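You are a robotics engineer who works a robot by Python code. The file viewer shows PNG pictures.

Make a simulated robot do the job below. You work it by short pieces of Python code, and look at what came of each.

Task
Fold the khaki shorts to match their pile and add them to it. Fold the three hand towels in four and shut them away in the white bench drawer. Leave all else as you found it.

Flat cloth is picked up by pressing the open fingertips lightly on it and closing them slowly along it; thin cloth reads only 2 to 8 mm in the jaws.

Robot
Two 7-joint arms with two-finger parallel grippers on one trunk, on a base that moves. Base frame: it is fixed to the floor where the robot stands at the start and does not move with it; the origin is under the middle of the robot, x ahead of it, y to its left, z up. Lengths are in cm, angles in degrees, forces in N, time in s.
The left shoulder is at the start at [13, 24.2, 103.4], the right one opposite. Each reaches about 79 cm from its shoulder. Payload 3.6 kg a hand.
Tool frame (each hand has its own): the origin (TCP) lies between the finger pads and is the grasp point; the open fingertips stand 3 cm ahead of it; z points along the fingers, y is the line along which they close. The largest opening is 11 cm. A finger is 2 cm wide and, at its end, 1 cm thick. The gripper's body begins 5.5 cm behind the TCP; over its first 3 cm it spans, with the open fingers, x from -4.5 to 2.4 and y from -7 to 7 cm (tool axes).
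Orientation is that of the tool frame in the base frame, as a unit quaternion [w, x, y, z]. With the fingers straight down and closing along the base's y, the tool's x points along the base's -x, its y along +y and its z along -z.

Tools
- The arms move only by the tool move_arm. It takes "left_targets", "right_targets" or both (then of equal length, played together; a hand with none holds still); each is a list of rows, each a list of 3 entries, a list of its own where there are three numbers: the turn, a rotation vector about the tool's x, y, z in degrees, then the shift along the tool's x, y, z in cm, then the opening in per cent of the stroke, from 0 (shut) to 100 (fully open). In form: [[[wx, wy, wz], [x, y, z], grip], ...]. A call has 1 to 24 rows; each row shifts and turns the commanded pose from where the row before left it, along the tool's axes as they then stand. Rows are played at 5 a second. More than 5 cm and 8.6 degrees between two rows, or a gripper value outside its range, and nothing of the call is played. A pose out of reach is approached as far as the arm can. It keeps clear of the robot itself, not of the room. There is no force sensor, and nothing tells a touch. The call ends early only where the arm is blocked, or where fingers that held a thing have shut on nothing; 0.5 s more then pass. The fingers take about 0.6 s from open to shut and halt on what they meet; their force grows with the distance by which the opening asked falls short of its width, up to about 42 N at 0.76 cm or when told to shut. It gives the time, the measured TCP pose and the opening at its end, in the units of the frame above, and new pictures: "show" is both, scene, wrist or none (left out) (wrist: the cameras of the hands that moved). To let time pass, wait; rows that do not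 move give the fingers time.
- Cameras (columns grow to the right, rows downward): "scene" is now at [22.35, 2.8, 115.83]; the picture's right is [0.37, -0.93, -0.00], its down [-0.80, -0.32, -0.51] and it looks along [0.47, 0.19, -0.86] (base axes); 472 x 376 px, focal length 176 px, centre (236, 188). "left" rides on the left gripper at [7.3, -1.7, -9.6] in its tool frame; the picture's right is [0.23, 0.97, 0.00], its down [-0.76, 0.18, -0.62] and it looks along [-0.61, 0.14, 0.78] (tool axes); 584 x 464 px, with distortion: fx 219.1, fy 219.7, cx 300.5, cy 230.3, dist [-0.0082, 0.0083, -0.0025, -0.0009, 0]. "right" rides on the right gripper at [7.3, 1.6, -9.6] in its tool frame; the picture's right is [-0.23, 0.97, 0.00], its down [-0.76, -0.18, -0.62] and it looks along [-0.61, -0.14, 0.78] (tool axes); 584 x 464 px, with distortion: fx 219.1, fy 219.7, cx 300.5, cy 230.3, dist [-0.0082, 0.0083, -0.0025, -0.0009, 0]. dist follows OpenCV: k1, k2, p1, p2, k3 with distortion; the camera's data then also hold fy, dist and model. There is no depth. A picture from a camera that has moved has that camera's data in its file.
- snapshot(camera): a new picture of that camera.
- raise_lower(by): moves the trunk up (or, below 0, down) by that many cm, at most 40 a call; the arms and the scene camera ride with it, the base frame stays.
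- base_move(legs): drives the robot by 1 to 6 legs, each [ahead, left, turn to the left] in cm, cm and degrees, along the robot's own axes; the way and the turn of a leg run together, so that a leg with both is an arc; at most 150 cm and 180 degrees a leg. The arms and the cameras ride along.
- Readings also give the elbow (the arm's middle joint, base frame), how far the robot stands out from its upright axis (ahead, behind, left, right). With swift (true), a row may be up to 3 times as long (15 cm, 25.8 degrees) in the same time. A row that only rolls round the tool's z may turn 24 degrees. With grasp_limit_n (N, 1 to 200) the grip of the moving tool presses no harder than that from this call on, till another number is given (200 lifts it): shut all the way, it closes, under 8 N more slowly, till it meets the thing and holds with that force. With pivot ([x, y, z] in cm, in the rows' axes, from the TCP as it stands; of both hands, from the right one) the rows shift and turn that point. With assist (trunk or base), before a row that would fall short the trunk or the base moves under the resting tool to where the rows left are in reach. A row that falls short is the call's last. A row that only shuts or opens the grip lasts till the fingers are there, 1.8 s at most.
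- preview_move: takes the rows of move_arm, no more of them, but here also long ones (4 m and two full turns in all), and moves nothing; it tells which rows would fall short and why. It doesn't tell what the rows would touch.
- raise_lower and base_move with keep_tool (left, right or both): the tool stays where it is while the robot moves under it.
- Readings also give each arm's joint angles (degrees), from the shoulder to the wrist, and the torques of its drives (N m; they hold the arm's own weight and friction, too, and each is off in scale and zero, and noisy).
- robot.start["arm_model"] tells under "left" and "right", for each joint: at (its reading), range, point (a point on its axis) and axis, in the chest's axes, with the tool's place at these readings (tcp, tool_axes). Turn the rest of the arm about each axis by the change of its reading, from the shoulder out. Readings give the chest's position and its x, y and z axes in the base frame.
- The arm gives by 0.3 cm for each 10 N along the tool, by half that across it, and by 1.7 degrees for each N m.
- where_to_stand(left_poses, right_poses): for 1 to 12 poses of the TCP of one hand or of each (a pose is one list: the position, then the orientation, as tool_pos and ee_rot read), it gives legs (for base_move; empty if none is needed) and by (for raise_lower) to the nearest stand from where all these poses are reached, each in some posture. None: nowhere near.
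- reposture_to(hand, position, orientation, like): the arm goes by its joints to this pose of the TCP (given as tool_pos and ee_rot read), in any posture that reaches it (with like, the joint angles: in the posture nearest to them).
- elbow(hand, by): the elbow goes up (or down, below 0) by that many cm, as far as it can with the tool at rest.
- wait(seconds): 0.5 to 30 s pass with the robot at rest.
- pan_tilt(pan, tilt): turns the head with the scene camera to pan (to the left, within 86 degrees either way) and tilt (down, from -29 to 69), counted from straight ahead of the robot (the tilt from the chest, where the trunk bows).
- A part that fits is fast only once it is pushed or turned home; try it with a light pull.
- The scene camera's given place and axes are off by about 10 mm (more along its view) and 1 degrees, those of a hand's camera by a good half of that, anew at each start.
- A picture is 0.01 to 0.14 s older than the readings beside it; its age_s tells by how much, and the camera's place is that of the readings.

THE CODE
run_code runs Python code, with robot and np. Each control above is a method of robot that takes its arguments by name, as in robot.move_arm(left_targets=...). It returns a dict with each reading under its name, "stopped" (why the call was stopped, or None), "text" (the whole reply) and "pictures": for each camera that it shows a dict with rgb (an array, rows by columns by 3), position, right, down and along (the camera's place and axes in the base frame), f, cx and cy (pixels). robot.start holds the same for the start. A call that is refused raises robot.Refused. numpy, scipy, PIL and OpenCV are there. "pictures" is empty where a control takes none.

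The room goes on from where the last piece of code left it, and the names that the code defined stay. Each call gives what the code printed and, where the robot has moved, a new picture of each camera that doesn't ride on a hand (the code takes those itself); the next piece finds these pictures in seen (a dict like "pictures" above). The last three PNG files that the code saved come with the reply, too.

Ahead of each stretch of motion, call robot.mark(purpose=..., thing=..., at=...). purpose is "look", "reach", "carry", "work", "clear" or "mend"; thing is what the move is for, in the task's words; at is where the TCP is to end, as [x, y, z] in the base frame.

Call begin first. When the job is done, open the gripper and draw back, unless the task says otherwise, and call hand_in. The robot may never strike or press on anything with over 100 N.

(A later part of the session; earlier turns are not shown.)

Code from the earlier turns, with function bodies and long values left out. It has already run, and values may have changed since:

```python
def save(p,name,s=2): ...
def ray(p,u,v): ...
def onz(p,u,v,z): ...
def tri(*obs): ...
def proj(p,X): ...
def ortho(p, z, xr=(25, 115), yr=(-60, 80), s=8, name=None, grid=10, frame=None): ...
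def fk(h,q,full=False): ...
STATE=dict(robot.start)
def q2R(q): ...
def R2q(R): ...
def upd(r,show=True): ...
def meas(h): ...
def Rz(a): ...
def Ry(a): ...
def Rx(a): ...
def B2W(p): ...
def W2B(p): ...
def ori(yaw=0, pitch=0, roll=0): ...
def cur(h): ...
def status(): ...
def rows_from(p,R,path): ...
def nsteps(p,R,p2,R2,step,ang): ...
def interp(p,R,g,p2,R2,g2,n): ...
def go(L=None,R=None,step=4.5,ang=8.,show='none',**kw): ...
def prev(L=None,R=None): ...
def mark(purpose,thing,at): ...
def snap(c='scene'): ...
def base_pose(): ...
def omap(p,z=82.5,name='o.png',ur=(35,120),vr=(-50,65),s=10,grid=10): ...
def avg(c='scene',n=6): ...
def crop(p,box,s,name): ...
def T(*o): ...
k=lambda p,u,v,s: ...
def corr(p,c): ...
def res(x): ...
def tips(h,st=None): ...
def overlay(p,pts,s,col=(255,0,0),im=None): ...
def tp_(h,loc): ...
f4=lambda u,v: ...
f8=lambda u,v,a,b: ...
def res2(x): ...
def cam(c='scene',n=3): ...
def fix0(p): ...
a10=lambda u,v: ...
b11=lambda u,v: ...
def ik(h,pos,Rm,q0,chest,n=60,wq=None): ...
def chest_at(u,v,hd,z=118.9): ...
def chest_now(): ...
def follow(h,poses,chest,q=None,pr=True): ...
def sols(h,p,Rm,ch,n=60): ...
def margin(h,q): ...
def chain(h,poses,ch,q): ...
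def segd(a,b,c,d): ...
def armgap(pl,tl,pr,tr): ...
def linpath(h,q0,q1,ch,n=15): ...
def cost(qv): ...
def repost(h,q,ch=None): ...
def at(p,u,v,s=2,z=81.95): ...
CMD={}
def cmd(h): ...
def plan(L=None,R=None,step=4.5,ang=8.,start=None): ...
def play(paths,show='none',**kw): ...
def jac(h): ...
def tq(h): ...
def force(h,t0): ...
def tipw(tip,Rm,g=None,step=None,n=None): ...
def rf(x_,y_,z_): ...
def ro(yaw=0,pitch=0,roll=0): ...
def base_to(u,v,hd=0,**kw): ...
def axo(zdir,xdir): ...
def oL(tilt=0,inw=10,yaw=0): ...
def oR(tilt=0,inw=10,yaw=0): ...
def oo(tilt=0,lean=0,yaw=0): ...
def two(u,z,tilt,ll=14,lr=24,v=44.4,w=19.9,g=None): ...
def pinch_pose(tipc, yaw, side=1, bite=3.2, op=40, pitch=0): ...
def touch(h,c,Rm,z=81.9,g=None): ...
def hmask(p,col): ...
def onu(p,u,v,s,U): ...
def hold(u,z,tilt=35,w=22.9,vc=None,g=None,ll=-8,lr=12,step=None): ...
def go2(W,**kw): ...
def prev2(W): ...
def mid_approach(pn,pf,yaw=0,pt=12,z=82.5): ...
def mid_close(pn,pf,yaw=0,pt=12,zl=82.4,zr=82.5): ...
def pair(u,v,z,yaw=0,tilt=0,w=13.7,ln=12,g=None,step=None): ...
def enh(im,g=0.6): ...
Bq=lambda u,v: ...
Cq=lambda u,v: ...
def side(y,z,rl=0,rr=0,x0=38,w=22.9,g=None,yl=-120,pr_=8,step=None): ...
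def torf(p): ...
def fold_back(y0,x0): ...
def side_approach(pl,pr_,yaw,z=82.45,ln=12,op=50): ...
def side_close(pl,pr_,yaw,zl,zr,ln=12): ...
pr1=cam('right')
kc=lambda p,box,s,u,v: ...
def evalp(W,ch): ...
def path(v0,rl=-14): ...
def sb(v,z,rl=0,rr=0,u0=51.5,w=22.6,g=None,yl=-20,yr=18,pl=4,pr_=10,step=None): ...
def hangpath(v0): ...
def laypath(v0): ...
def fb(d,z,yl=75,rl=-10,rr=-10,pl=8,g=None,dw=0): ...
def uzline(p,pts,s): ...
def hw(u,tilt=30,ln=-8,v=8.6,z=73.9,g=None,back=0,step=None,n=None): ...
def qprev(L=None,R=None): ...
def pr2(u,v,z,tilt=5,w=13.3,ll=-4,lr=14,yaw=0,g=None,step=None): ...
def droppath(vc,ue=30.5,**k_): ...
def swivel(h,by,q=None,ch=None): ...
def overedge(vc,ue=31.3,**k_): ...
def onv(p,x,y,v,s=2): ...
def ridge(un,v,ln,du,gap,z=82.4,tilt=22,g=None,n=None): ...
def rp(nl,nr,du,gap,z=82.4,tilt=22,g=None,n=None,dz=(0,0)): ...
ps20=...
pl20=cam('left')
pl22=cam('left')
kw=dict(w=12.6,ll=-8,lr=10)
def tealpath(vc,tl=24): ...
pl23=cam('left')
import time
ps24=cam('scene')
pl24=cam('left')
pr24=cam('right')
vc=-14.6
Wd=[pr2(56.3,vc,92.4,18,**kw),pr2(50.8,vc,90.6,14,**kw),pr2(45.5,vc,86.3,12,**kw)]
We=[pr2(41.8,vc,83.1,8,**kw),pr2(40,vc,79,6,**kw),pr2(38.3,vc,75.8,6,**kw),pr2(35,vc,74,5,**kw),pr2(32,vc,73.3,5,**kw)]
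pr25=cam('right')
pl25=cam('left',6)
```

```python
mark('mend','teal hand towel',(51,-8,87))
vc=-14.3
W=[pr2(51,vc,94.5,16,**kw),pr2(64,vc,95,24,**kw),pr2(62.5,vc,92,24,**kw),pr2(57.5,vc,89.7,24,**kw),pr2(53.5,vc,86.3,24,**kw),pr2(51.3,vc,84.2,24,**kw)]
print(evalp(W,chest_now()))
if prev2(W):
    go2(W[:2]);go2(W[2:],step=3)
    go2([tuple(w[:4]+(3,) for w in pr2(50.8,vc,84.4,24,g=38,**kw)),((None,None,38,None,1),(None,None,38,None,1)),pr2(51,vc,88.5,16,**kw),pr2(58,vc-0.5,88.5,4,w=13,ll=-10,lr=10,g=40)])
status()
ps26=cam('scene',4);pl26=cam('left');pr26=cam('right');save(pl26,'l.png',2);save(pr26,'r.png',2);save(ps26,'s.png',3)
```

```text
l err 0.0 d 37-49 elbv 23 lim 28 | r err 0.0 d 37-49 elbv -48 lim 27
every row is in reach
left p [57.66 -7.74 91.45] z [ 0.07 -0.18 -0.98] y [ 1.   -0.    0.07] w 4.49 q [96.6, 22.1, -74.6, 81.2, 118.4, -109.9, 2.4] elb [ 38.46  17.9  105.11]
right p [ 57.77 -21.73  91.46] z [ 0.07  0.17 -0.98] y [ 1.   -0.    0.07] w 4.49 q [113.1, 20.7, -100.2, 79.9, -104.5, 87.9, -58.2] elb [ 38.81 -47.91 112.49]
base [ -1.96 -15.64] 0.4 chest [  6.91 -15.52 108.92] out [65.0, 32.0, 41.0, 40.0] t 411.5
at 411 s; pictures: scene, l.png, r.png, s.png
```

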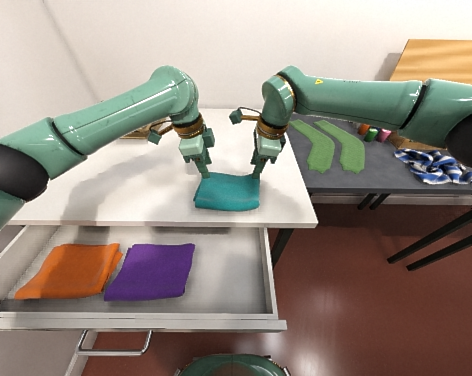

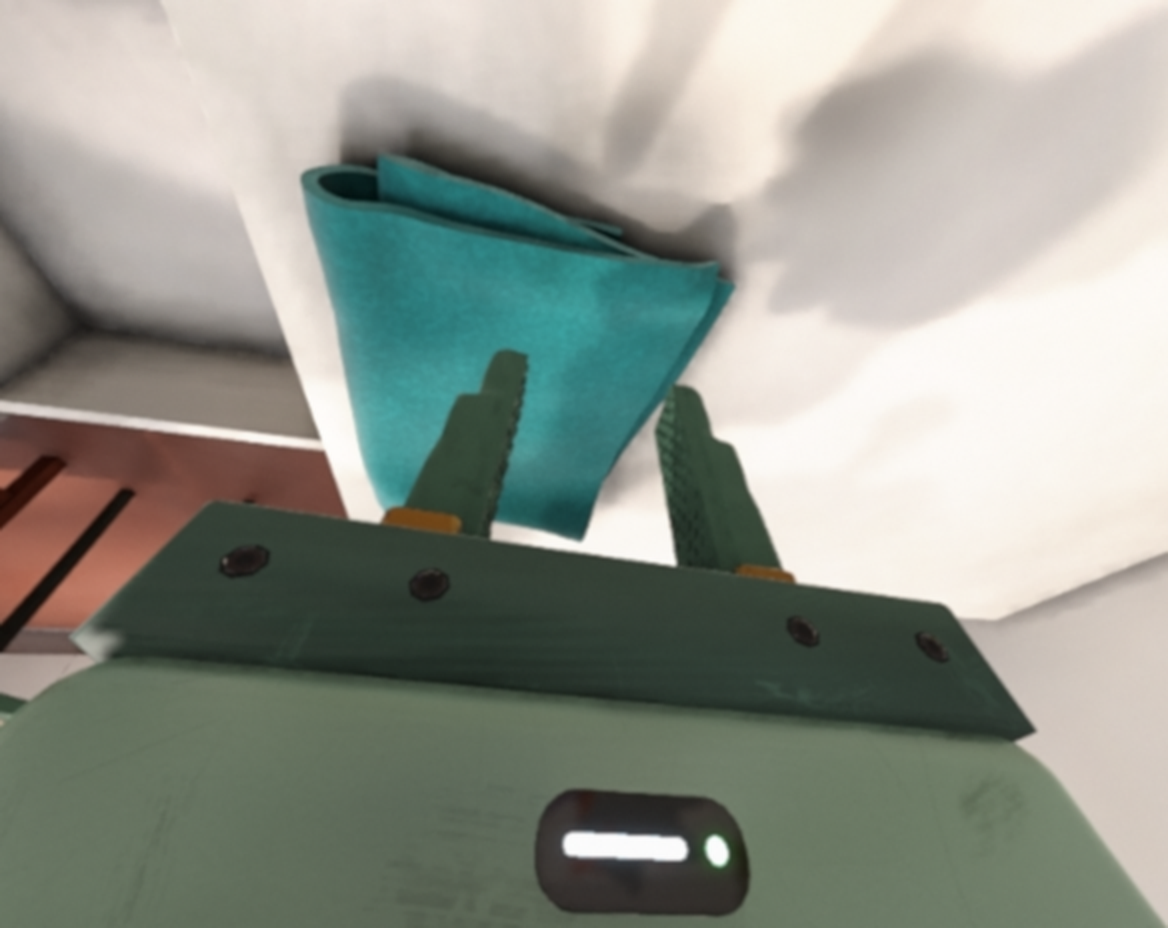

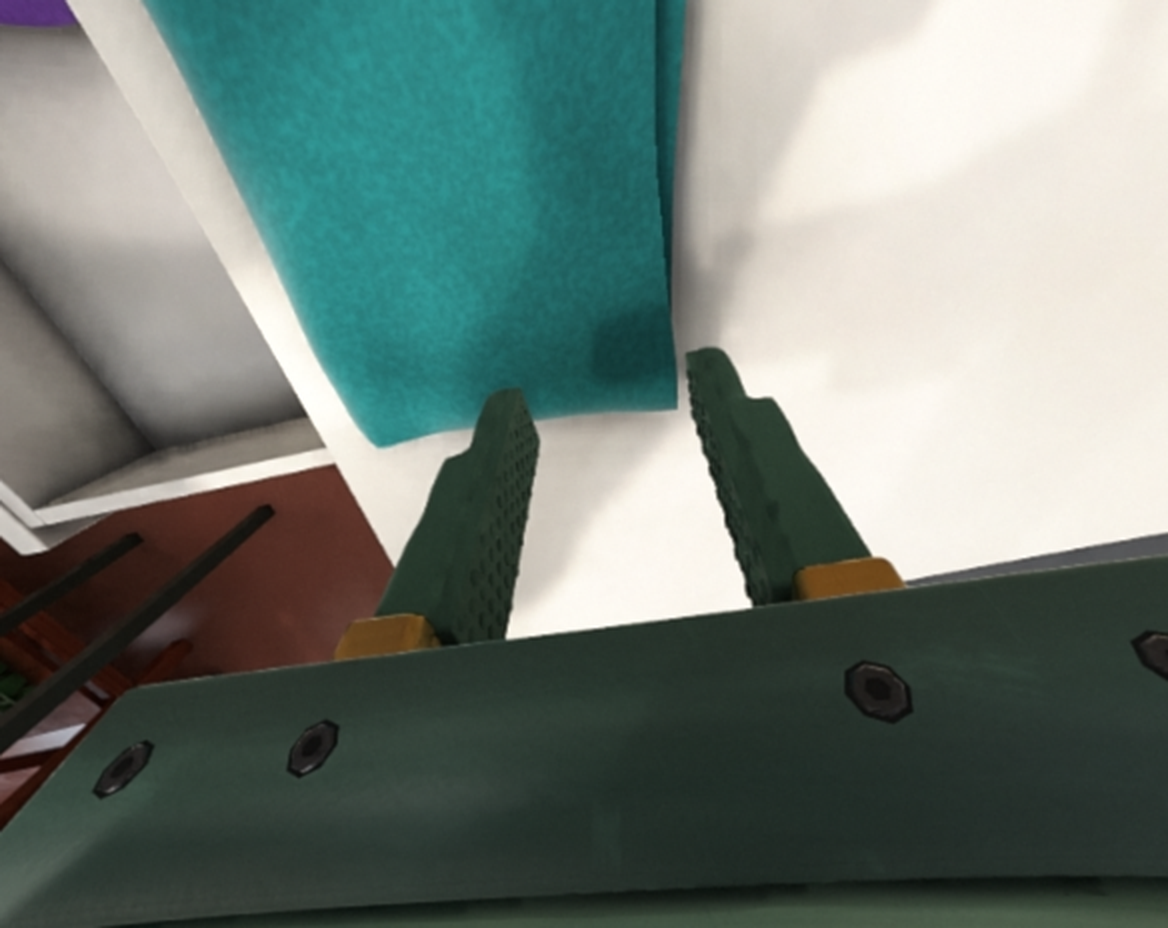

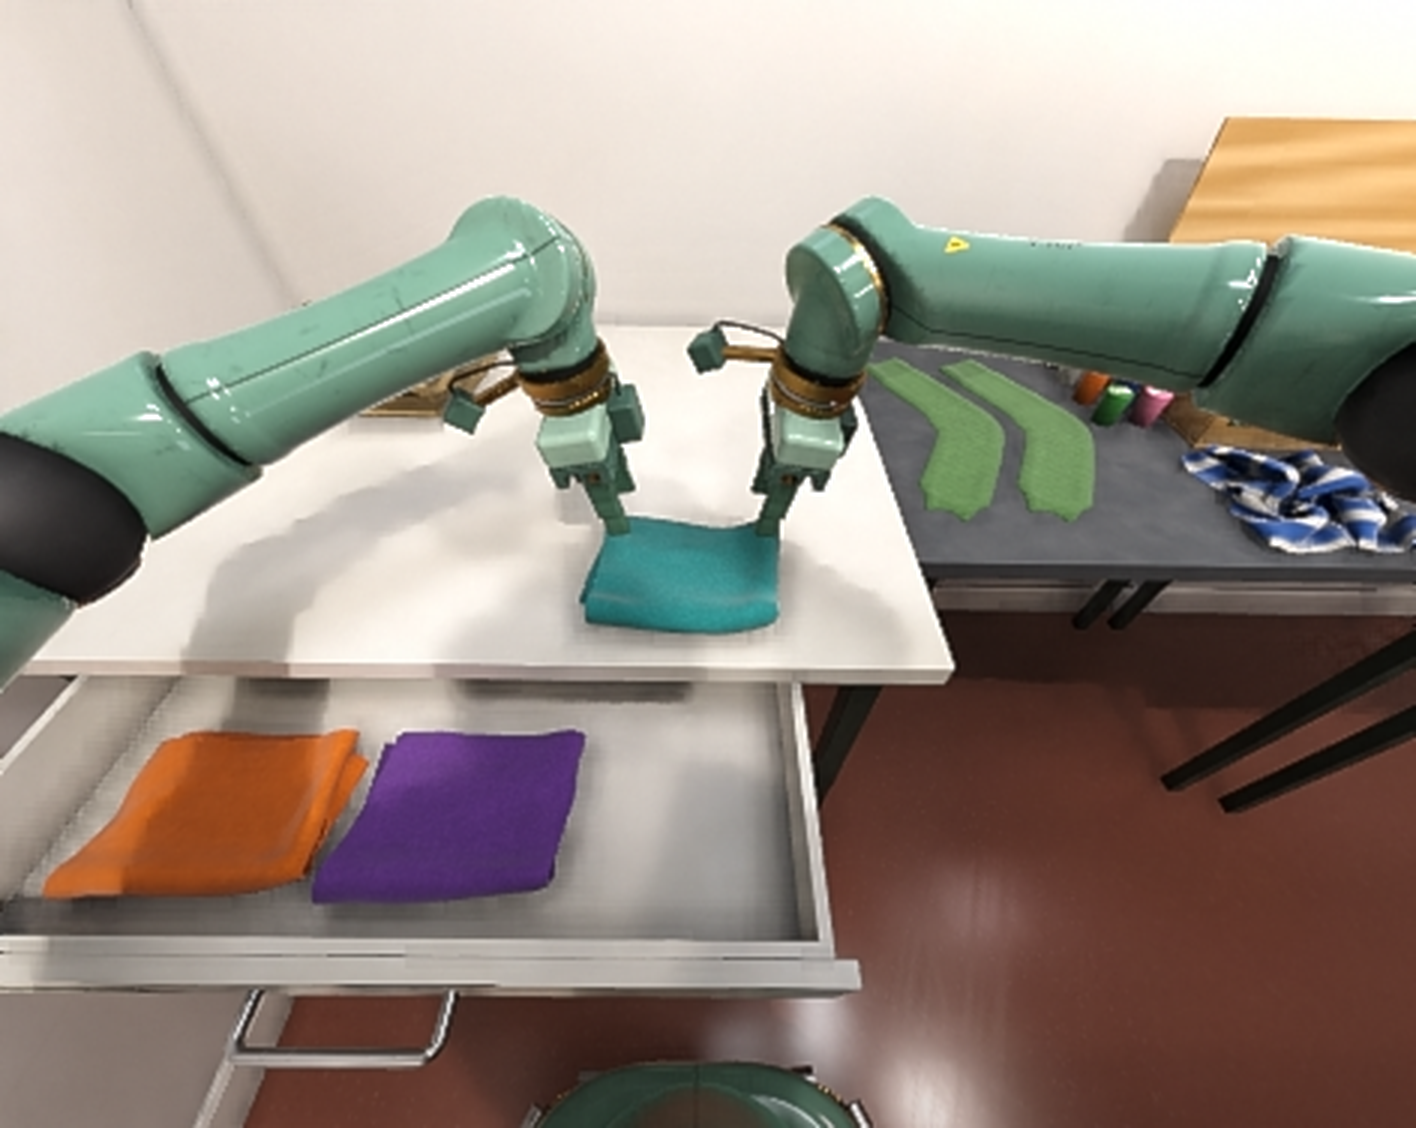

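```python
print('nose L',at(pl26,303,180,2,83.5).round(1),'lower end',at(pl26,621,231,2,82.4).round(1),'top outer',at(pl26,718,265,2,82.9).round(1),'top inner',at(pl26,735,285,2,82.5).round(1))
print('far R top',T(k(pl26,582,541,2),k(pr26,677,409,2)),'ridge R',T(k(pr26,380,447,2),k(ps26,776,622,3)))
print('far edge outer',[at(pr26,x,y,2,82.9)[:2].round(1) for x,y in [(657,5),(657,150),(668,270)]],'inner',[at(pr26,x,y,2,82.5)[:2].round(1) for x,y in [(686,5),(677,150),(672,270)]])
print('nose',[at(pr26,x,y,2,83.3)[:2].round(1) for x,y in [(143,3),(230,170),(310,340)]],[at(pl26,x,y,2,83.3)[:2].round(1) for x,y in [(315,235),(338,330),(360,455)]])
pl26=cam('left',6);pr26=cam('right',6)
enh(crop(pl26,(140,60,400,290),5,'c1.png'),0.7).save('c1.png')
enh(crop(pr26,(240,100,380,240),8,'c2.png'),0.8).save('c2.png')
enh(crop(ps26,(185,160,275,220),14,'c3.png'),0.7).save('c3.png')
```

```text
nose L [48.1 -5.9 83.5] lower end [58.4 -5.6 82.4] top outer [62.2 -5.8 82.9] top inner [63.4 -6.6 82.5]
far R top (array([ 60.36, -23.53,  84.96]), [0.07, 0.07]) ridge R (array([ 48.23, -22.67,  83.81]), [0.18, 0.18])
far edge outer [array([ 61.7, -11.9]), array([ 61.2, -15.3]), array([ 61. , -18.9])] inner [array([ 62.6, -12. ]), array([ 61.9, -15.4]), array([ 61.2, -19. ])]
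nose [array([47.8, -9.3]), array([ 47.7, -13. ]), array([ 47.4, -18.3])] [array([47.9, -7.7]), array([ 47.9, -11.5]), array([ 47.4, -19.5])]
at 411 s; pictures: c1.png, c2.png, c3.png
```

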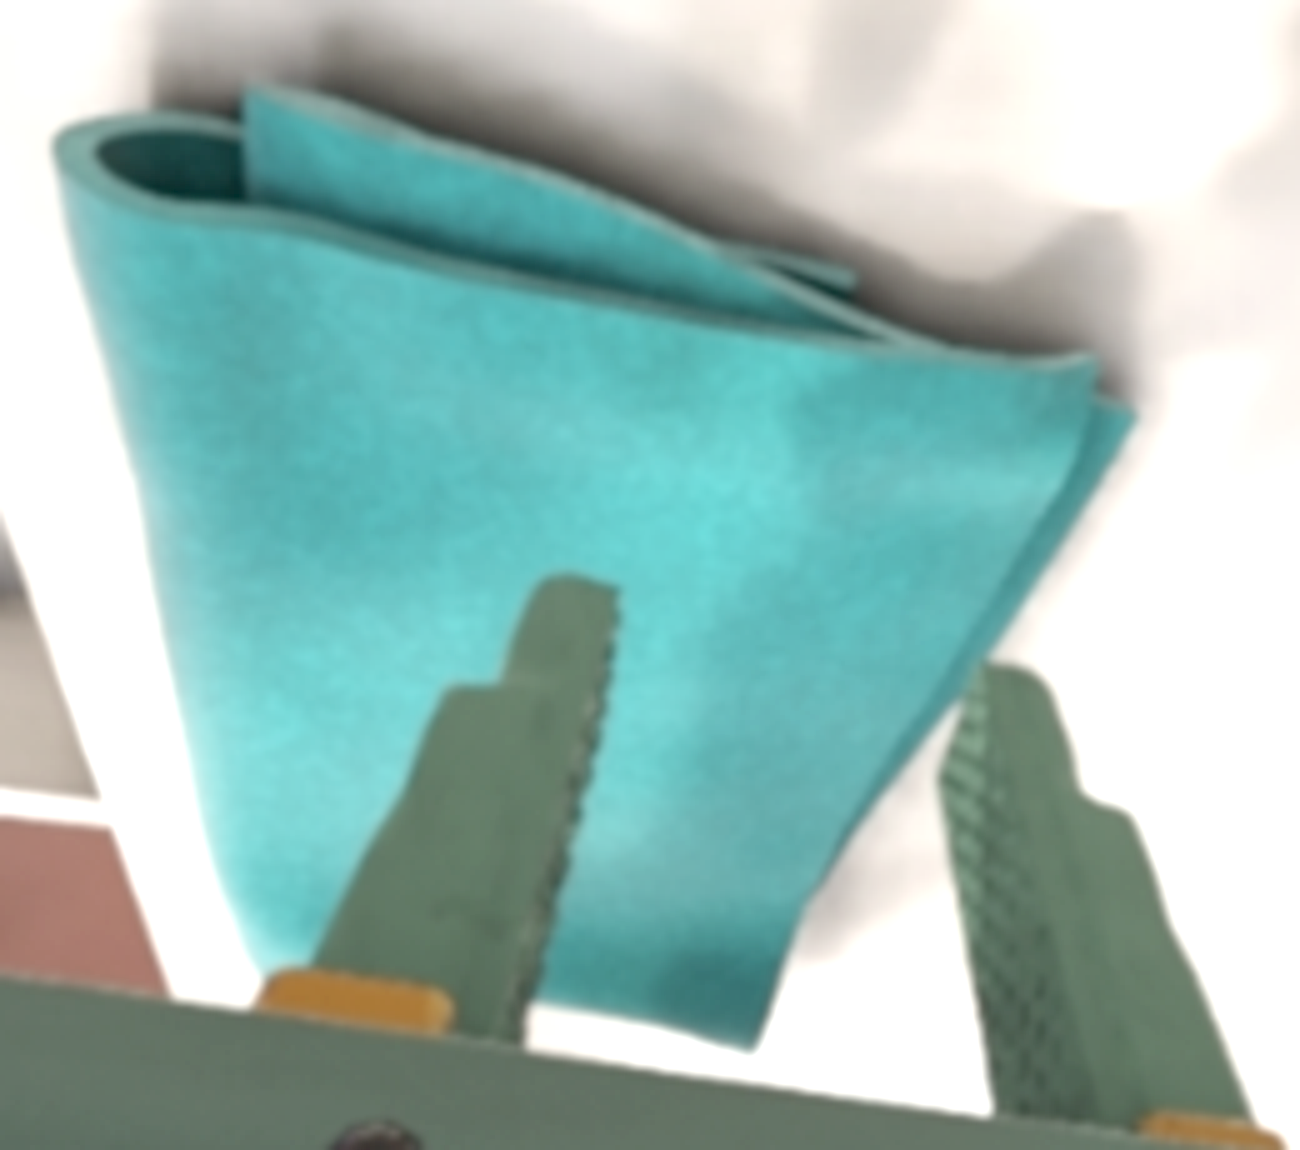

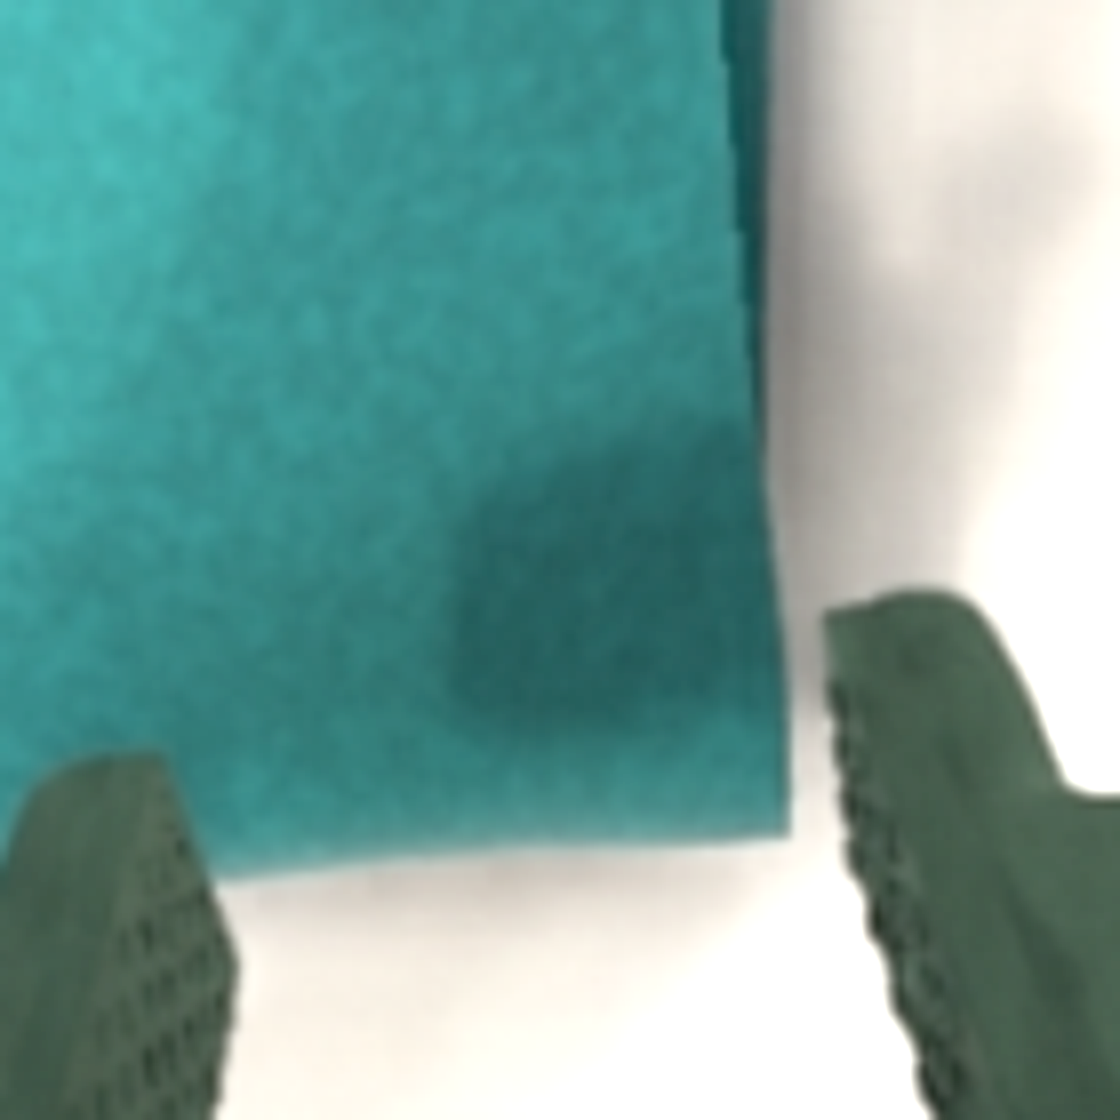

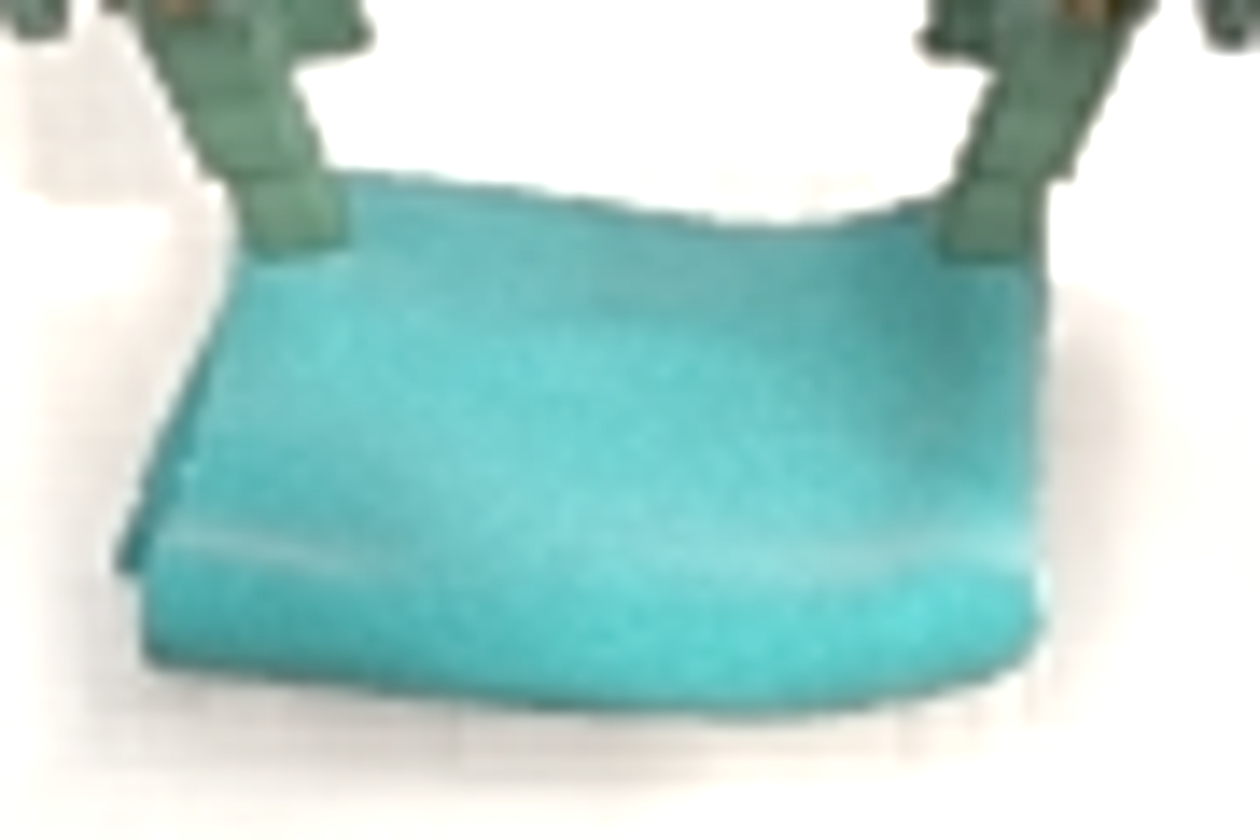

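```python
def edge(un,v,ln,gap,z,tilt=-7,g=None,n=None):
    # un,z: inner corner of the near fingertip
    Rm=oo(tilt,ln);return tipw(np.array([un,v,z])+Rm[:,1]*gap/2,Rm,gap/0.11 if g is None else g,None,n)
for tl in (-4,-7,-10):
    W=[(edge(59.5,-8.3,-10,4.6,82.5,tl),edge(58.3,-21.3,10,4.2,83.2,tl))]
    print(tl,evalp(W,chest_now()),qprev([W[0][0]],[W[0][1]])[:60])
```

```text
-4 l err 0.0 d 56-56 elbv 12 lim 34 | r err 0.0 d 55-55 elbv -44 lim 35 every row is in reach
-7 l err 0.0 d 57-57 elbv 10 lim 31 | r err 0.0 d 56-56 elbv -42 lim 33 every row is in reach
-10 l err 0.0 d 59-59 elbv 9 lim 28 | r err 0.0 d 57-57 elbv -41 lim 30 every row is in reach
at 411 s; pictures: scene
```

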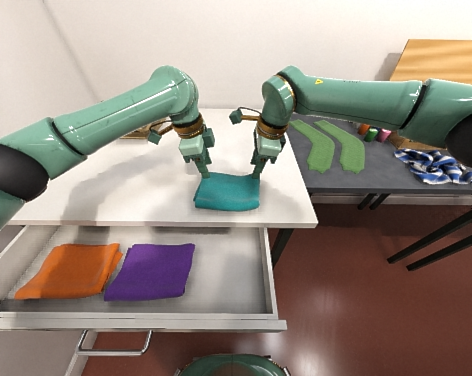

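```python
mark('mend','teal hand towel',(62,-8,85.5))
W=[(edge(59.6,-8.3,-10,4.6,85),edge(58.2,-21.3,10,4.2,86)),(edge(59.6,-8.3,-10,4.6,83.5),edge(58.2,-21.3,10,4.2,84.2))]
go2(W,step=3)
t0={h:tq(h) for h in('left','right')}
go2([(edge(59.6,-8.3,-10,4.6,82.68),edge(58.2,-21.3,10,4.2,83.35))],step=1)
for h in t0: print(h,CMD[h][0],cur(h)[0],force(h,t0[h]))
pl27=cam('left');pr27=cam('right')
enh(crop(pl27,(100,90,400,280),4,'c1.png'),0.7).save('c1.png');enh(crop(pr27,(200,90,400,280),5,'c2.png'),0.8).save('c2.png')
```

```text
left [62.24 -7.78 85.33] [62.18 -7.77 85.6 ] [-10.22   4.09   7.07]
right [ 60.64 -21.82  86.03] [ 60.68 -21.77  86.2 ] [-4.79 -3.31  5.23]
at 413 s; pictures: scene, c1.png, c2.png
```

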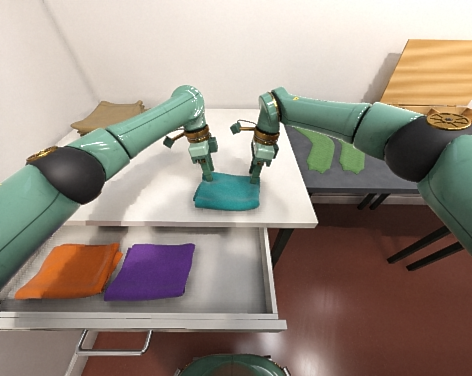

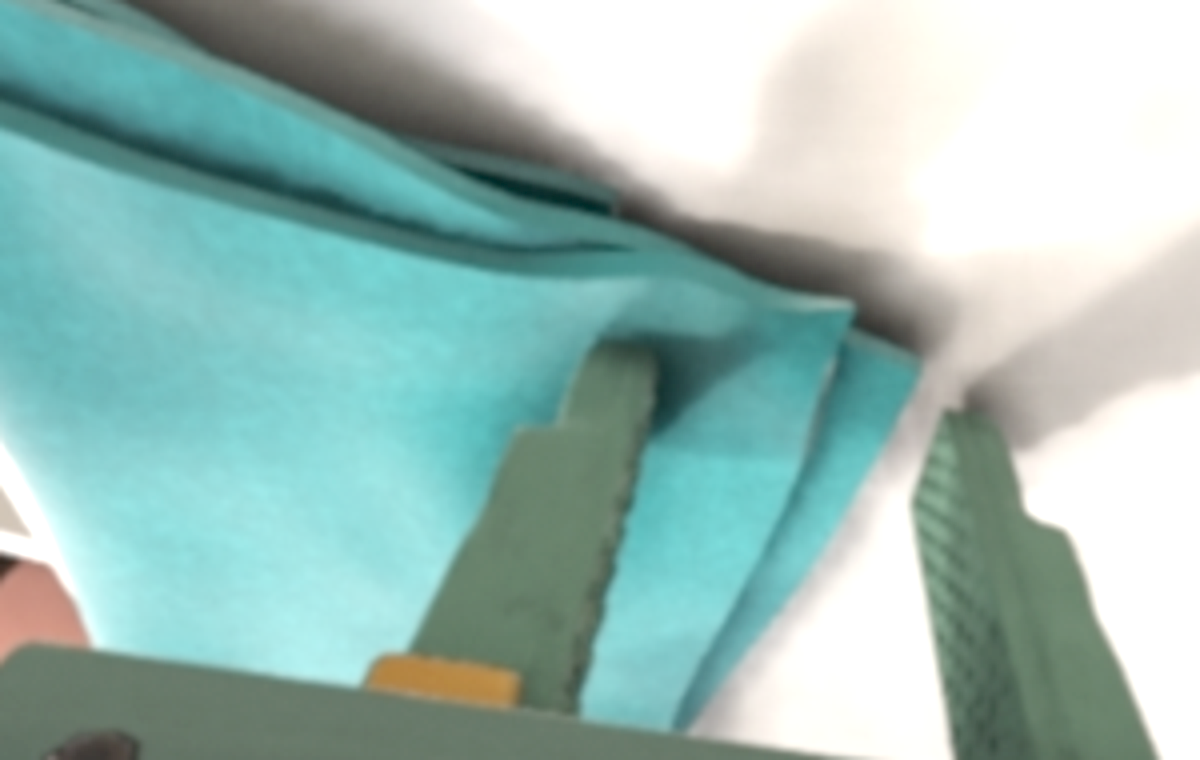

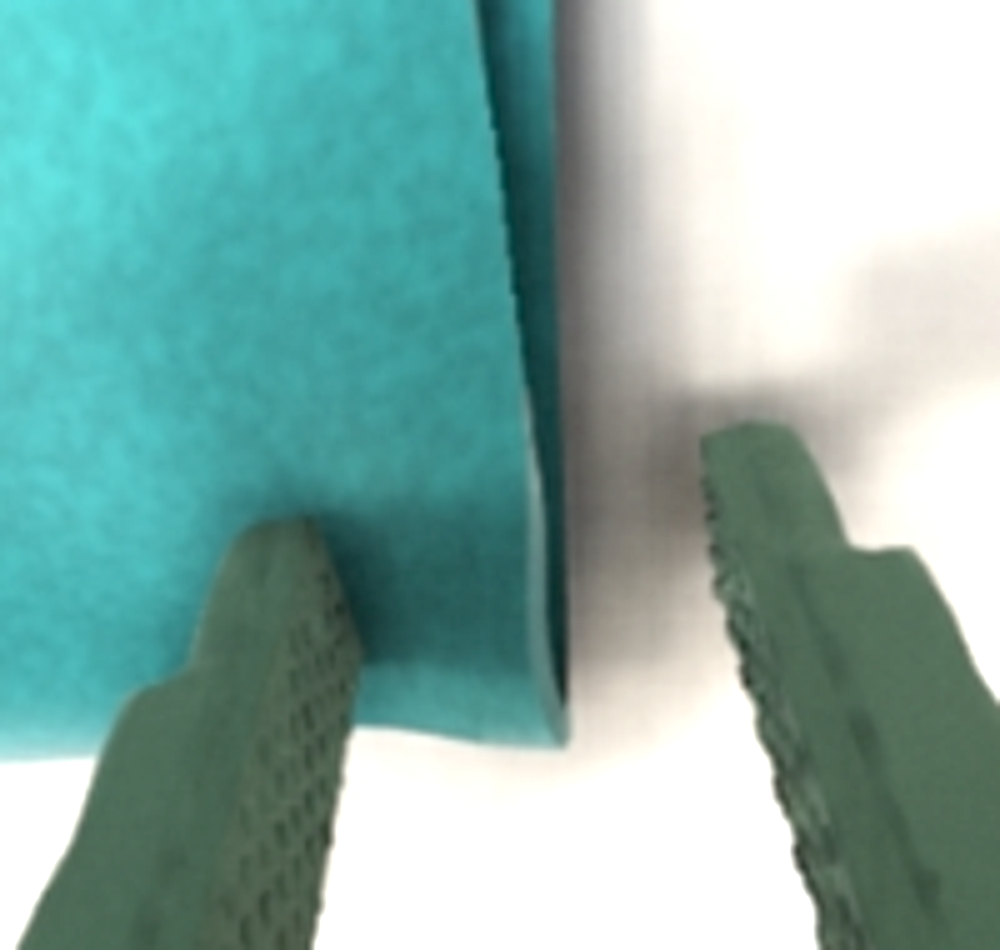

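```python
go2([(edge(59.6,-8.3,-10,2.8,82.52,n=3),edge(58.2,-21.3,10,2.4,83.25,n=3)),(edge(59.6,-8.3,-10,0.7,82.5,n=4),edge(58.2,-21.3,10,0.7,83.25,n=4)),((None,None,0,None,3),(None,None,0,None,3))])
print(STATE['left_gripper_width'],STATE['right_gripper_width'])
pl27=cam('left');pr27=cam('right')
enh(crop(pl27,(100,90,400,280),4,'c1.png'),0.7).save('c1.png');enh(crop(pr27,(200,90,400,280),5,'c2.png'),0.8).save('c2.png')
```

```text
left off by [-0.07 -0.01  0.48]
0.64 0.29
at 416 s; pictures: scene, c1.png, c2.png
```

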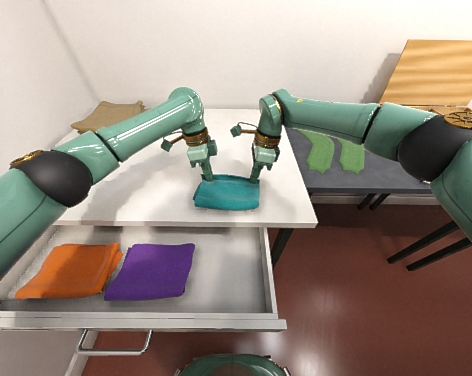

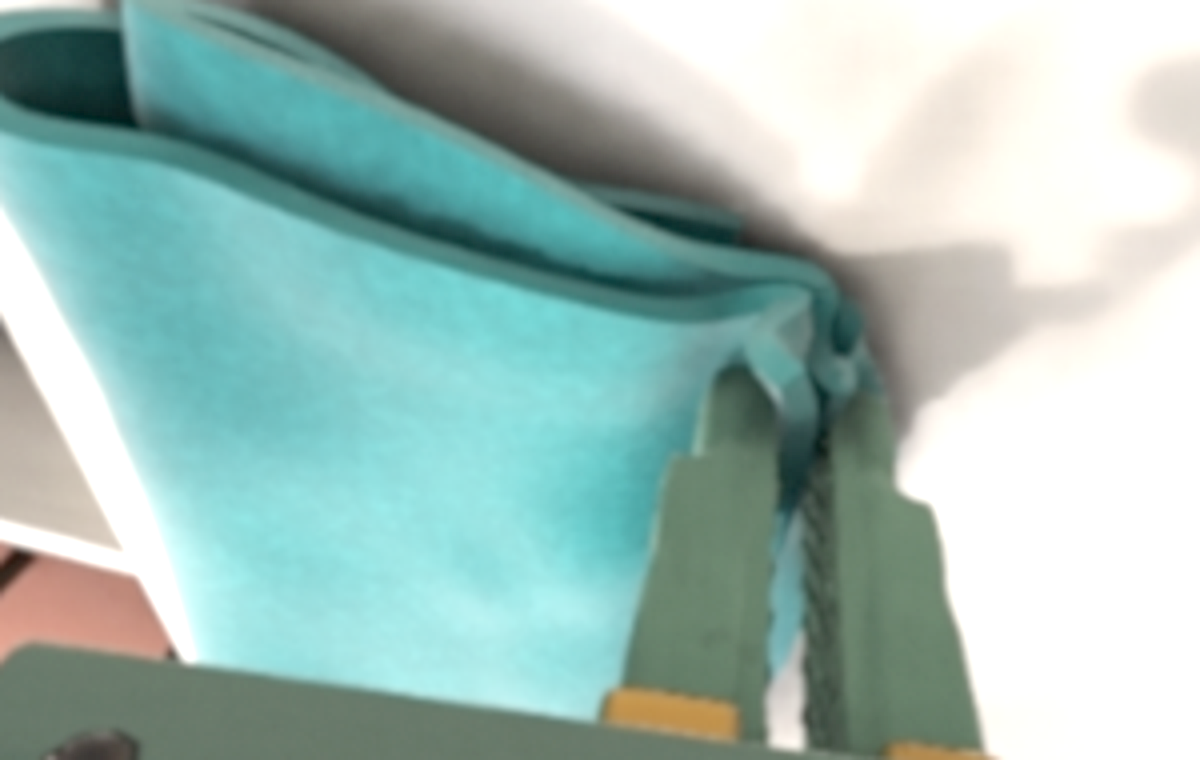

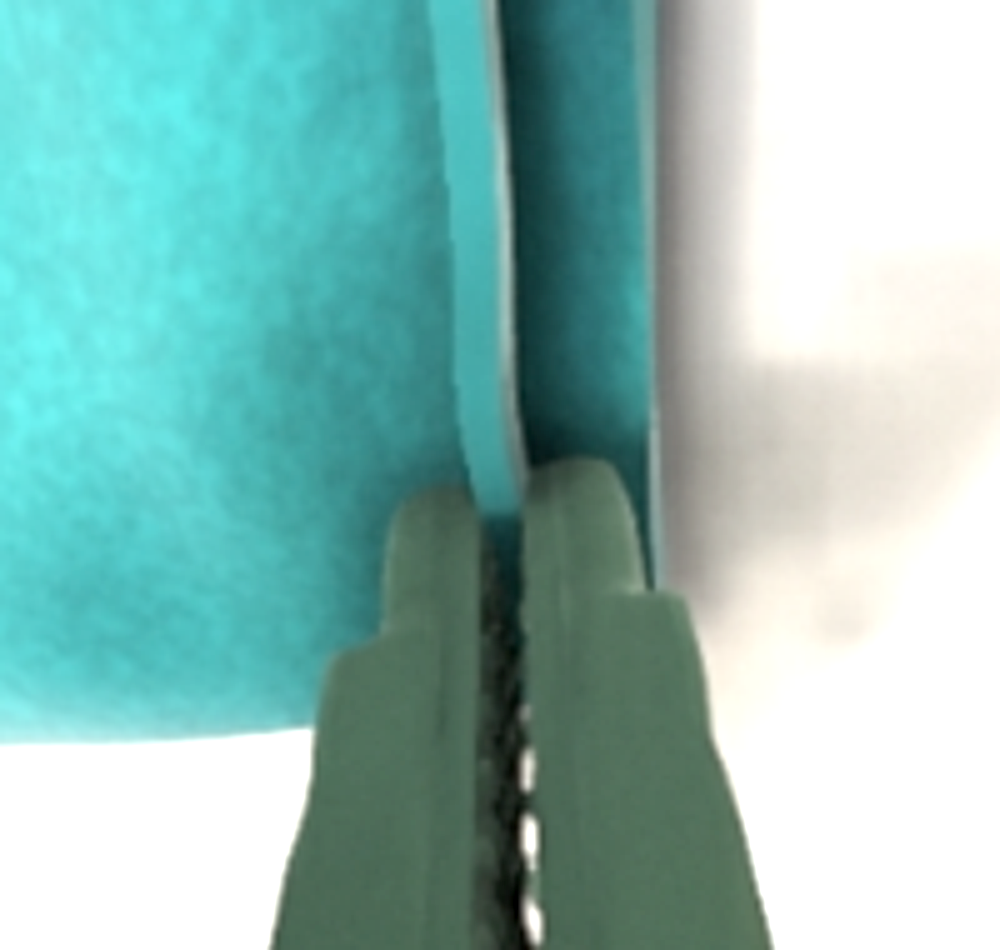

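```python
def e2(ul,ur,z,tilt=-10,dv=0.4,g=None,n=None):
    return tipw((ul,-8.3+dv,z),oo(tilt,-10),g,None,n),tipw((ur,-21.3+dv,z+0.3),oo(tilt,10),g,None,n)
W=[e2(57.5,56.5,87,-8,0.1),e2(52.5,52.3,90,-10),e2(54.8,54.8,87.5,-13),e2(56.3,56.5,85,-14)]
if prev2(W): go2(W,step=2.2)
print(STATE['left_gripper_width'],STATE['right_gripper_width'])
pl28=cam('left');pr28=cam('right');ps28=cam('scene')
enh(crop(pl28,(100,60,420,280),4,'c1.png'),0.7).save('c1.png');enh(crop(pr28,(130,20,430,280),4,'c2.png'),0.8).save('c2.png')
enh(crop(ps28,(185,160,275,225),12,'c3.png'),0.7).save('c3.png')
```

```text
every row is in reach
0.59 0.26
at 419 s; pictures: scene, c1.png, c2.png, c3.png
```

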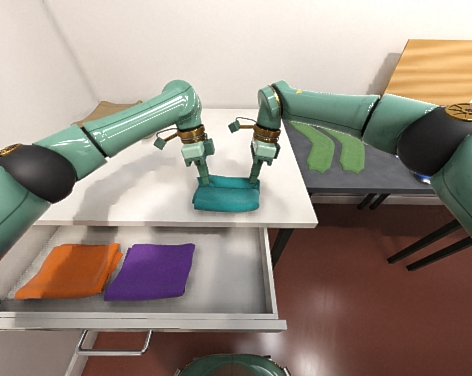

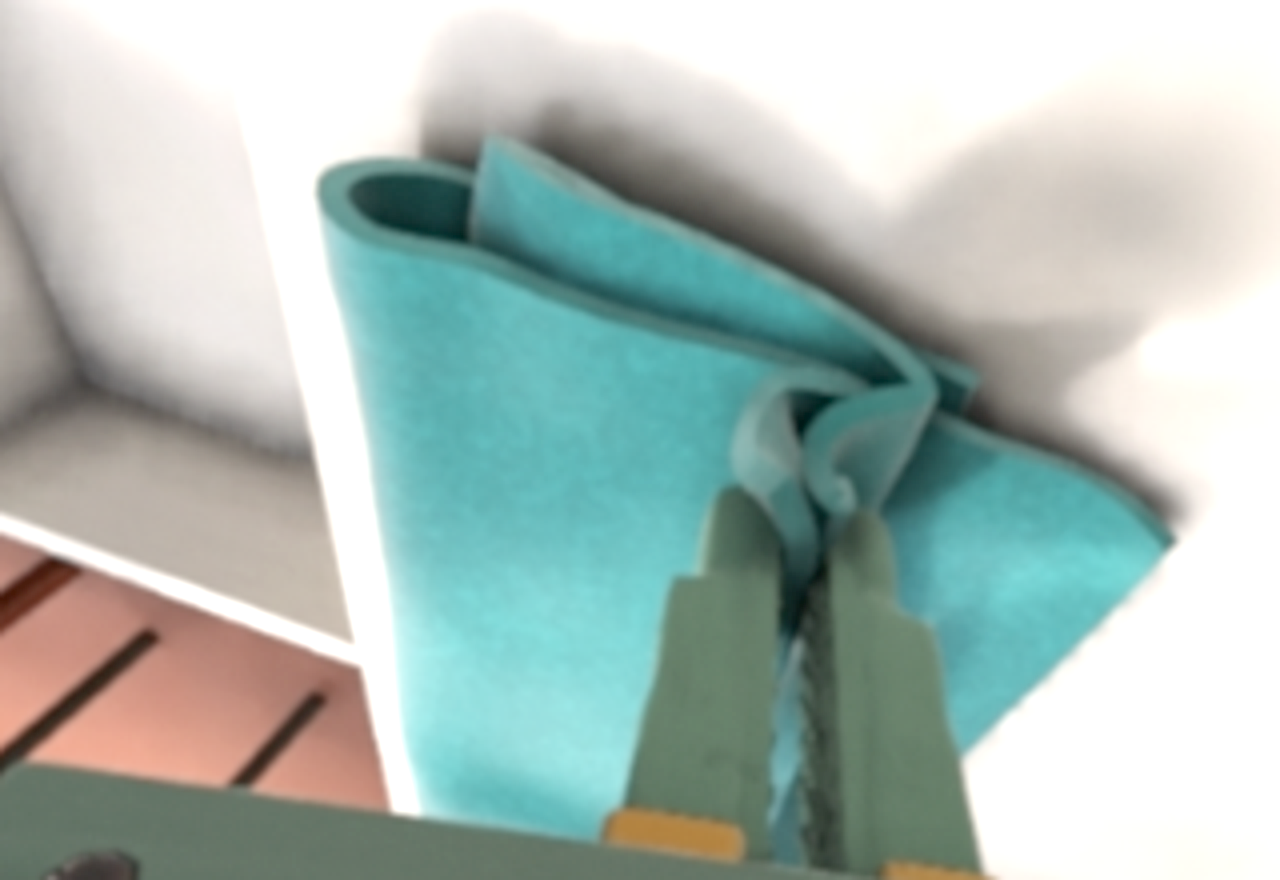

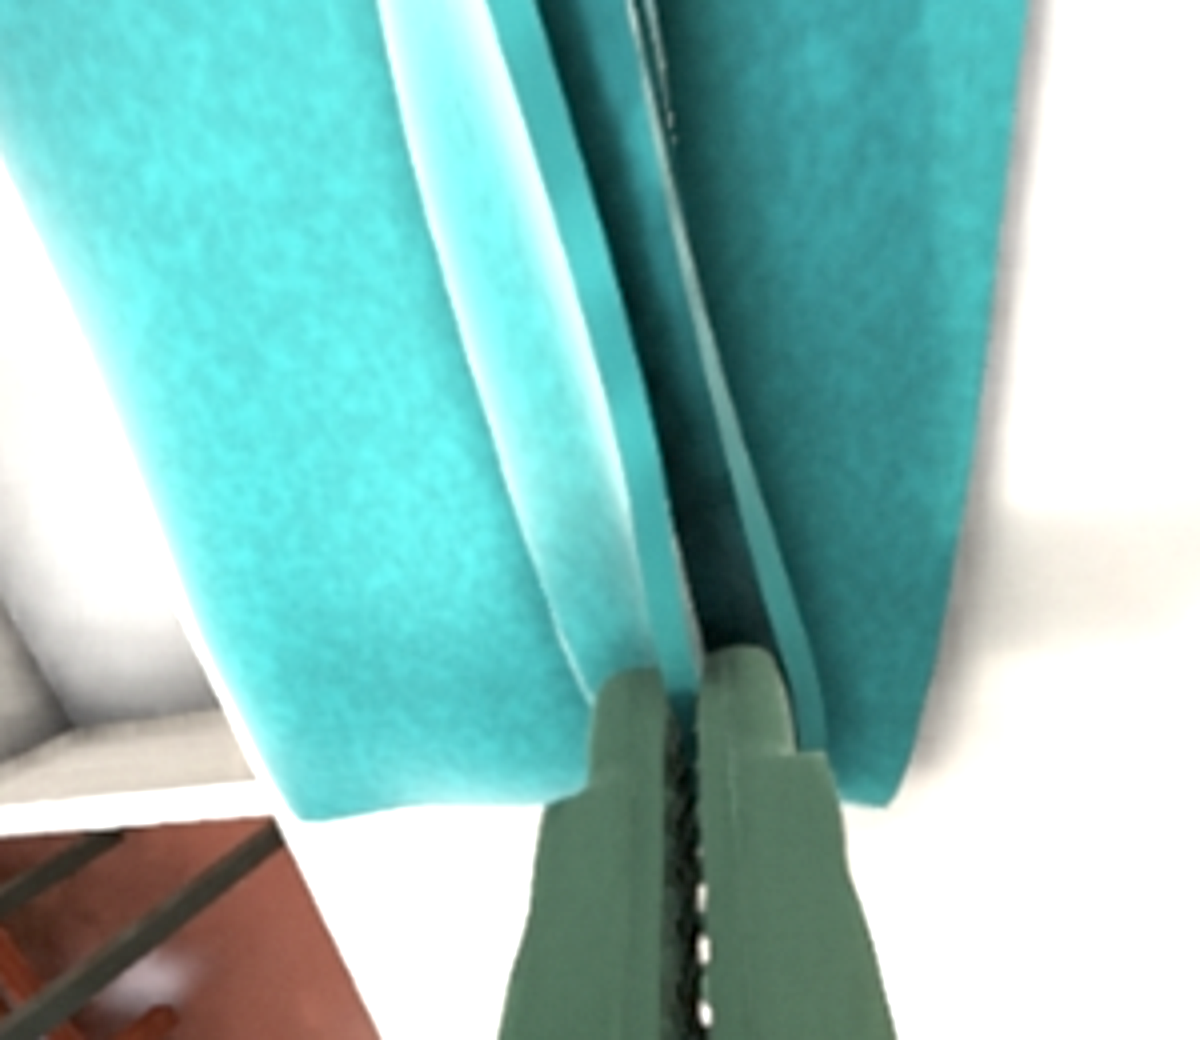

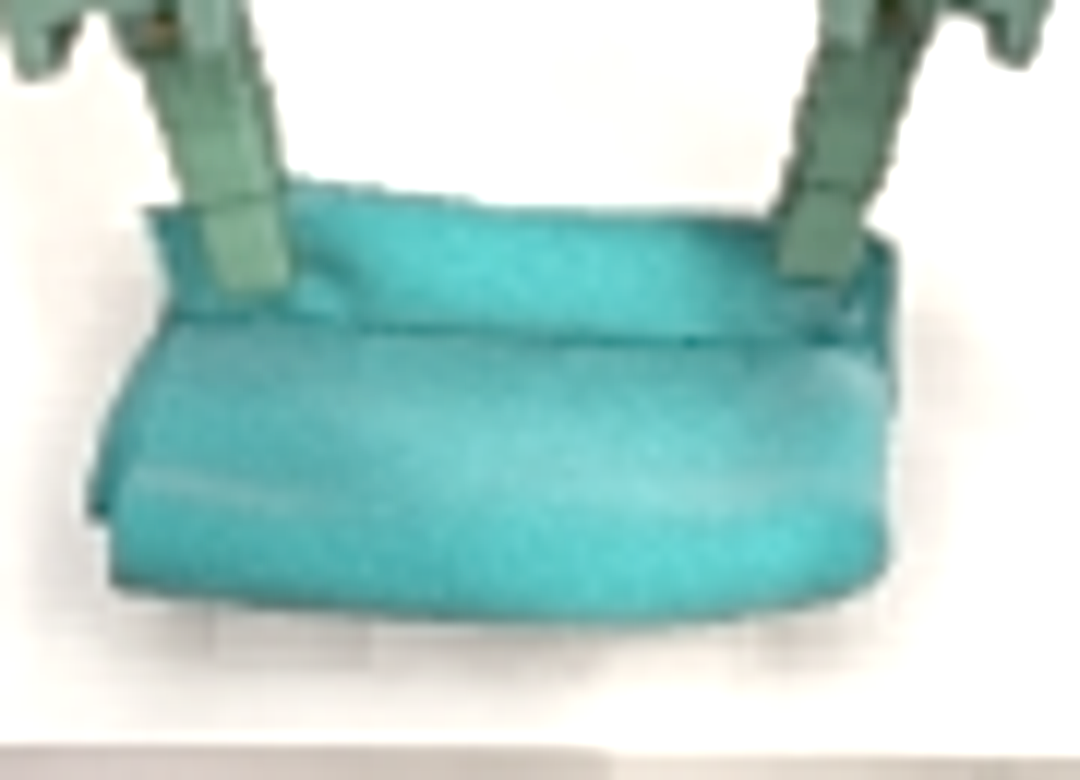

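```python
def e3(u,z,tilt=0,dv=0.6,g=None,n=None,ll=-10,lr=10):
    return tipw((u,-8.3+dv,z),oo(tilt,ll),g,None,n),tipw((u,-21.3+dv,z),oo(tilt,lr),g,None,n)
Wh=[e3(51,94,-6),e3(43,100,0),e3(35,100,0),e3(29,97.5,-4)]
Wl=[e3(28.3,95,-6),e3(32.5,93.3,-8),e3(38,88.5,-8),e3(43,83.8,-5)]
Wf=[e3(39.5,82.5,3),e3(35,79,5),e3(32.3,75.5,5),e3(31.8,73.6,5)]
print(evalp(Wh+Wl+Wf,chest_now()))
follow('left',[w[0][:2] for w in Wh+Wl+Wf],chest_now());follow('right',[w[1][:2] for w in Wh+Wl+Wf],chest_now())
prev2(Wh+Wl+Wf)
kc=lambda p,box,s,u,v:(p,box[0]+(u+.5)/s-.5,box[1]+(v+.5)/s-.5)
print([W2B(onz(*kc(pl28,(100,60),4,x,y),z)).round(1) for x,y,z in [(1172,540,82.3),(978,375,82.1),(320,185,83.5)]],W2B(onz(*kc(pr28,(130,20),4,888,805),83)).round(1))
```

```text
l err 0.0 d 26-47 elbv 25 lim 5 | r err 0.0 d 28-47 elbv -49 lim 7
left [51.31 -7.18 96.94] err 0.0 [ 104.   26.  -77.   89.  140. -119.   16.] elb [ 38.  20. 109.] sh-wr 46.8
left [ 43.    -7.18 102.95] err 0.0 [ 114.   32.  -76.  111.  145. -116.   30.] elb [ 36.  23. 114.] sh-wr 38.8
left [ 35.    -7.18 102.95] err 0.0 [ 118.   35.  -76.  127.  147. -110.   41.] elb [ 35.  24. 115.] sh-wr 32.0
left [ 29.21  -7.18 100.45] err 0.0 [ 116.   35.  -76.  137.  146. -104.   48.] elb [ 35.  24. 115.] sh-wr 27.3
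left [28.61 -7.18 97.94] err 0.0 [ 112.   35.  -78.  139.  142. -102.   48.] elb [ 35.  24. 113.] sh-wr 26.4
left [32.91 -7.18 96.23] err 0.0 [ 107.   36.  -79.  131.  140. -106.   40.] elb [ 36.  25. 110.] sh-wr 30.2
left [38.41 -7.18 91.43] err 0.0 [  98.   35.  -80.  121.  132. -107.   31.] elb [ 36.  24. 106.] sh-wr 34.7
left [43.26 -7.18 86.74] err 0.0 [  91.   33.  -80.  112.  121. -107.   22.] elb [ 36.  23. 102.] sh-wr 38.4
left [39.35 -7.18 85.45] err 0.0 [  89.   36.  -82.  126.  109. -104.   31.] elb [ 35.  25. 102.] sh-wr 32.5
left [34.74 -7.18 81.94] err 0.0 [  83.   37.  -87.  135.   98. -104.   39.] elb [34. 25. 99.] sh-wr 28.5
left [32.04 -7.18 78.44] err 0.0 [  77.   37.  -90.  137.   89. -103.   41.] elb [32. 25. 96.] sh-wr 27.5
left [31.54 -7.18 76.54] err 0.0 [  74.   37.  -92.  136.   84. -102.   40.] elb [32. 25. 95.] sh-wr 28.0
right [ 51.31 -21.22  96.94] err 0.0 [119.  23. -98.  87. -97.  99. -57.] elb [ 38. -49. 116.] sh-wr 47.5
right [ 43.   -21.22 102.95] err 0.0 [127.  29. -92. 109. -97.  99. -40.] elb [ 35. -52. 119.] sh-wr 39.6
right [ 35.   -21.22 102.95] err 0.0 [128.  31. -87. 125. -95.  97. -25.] elb [ 35. -53. 120.] sh-wr 33.0
right [ 29.21 -21.22 100.45] err 0.0 [124.  31. -84. 135. -93.  94. -13.] elb [ 35. -53. 118.] sh-wr 28.5
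right [ 28.61 -21.22  97.94] err 0.0 [121.  31. -87. 137. -96.  91. -11.] elb [ 36. -53. 117.] sh-wr 27.7
right [ 32.91 -21.22  96.23] err 0.0 [119.  32. -91. 129. -97.  91. -20.] elb [ 36. -53. 115.] sh-wr 31.3
right [ 38.41 -21.22  91.43] err 0.0 [ 114.   31.  -98.  119. -101.   88.  -29.] elb [ 37. -53. 113.] sh-wr 35.6
right [ 43.26 -21.22  86.74] err 0.0 [ 110.   29. -102.  110. -106.   84.  -34.] elb [ 38. -52. 110.] sh-wr 39.2
right [ 39.35 -21.22  85.45] err 0.0 [ 110.   30. -105.  124. -119.   80.  -18.] elb [ 37. -53. 111.] sh-wr 33.5
right [ 34.74 -21.22  81.94] err 0.0 [ 107.   28. -110.  132. -132.   79.   -5.] elb [ 38. -52. 109.] sh-wr 29.7
right [ 32.04 -21.22  78.44] err 0.0 [ 102.   26. -114.  134. -141.   79.    2.] elb [ 38. -51. 106.] sh-wr 28.7
right [ 31.54 -21.22  76.54] err 0.0 [  99.   25. -116.  133. -145.   78.    3.] elb [ 38. -51. 105.] sh-wr 29.2
every row is in reach
[array([62.3, -7.1, 82.3]), array([58.1, -5.6, 82.1]), array([47.4, -5.7, 83.5])] [ 58.8 -23.7  83. ]
at 419 s; pictures: scene
```

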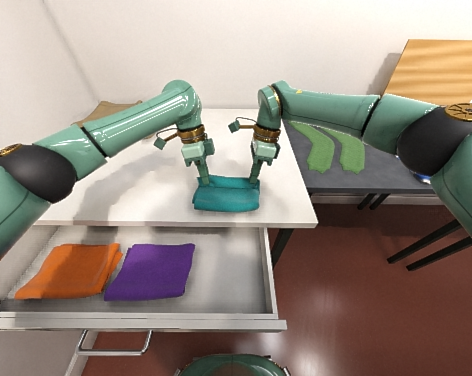

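```python
mark('mend','teal hand towel',(30,-7.5,101))
go2(Wh[:3]+[e3(31,98.5,-3)],step=3)
print(STATE['left_gripper_width'],STATE['right_gripper_width'])
time.sleep(1.5)
pl29=cam('left');pr29=cam('right');ps29=cam('scene');save(pl29,'l.png',2);save(pr29,'r.png',2);save(ps29,'s.png',3)
```

```text
0.59 0.26
at 424 s; pictures: scene, l.png, r.png, s.png
```

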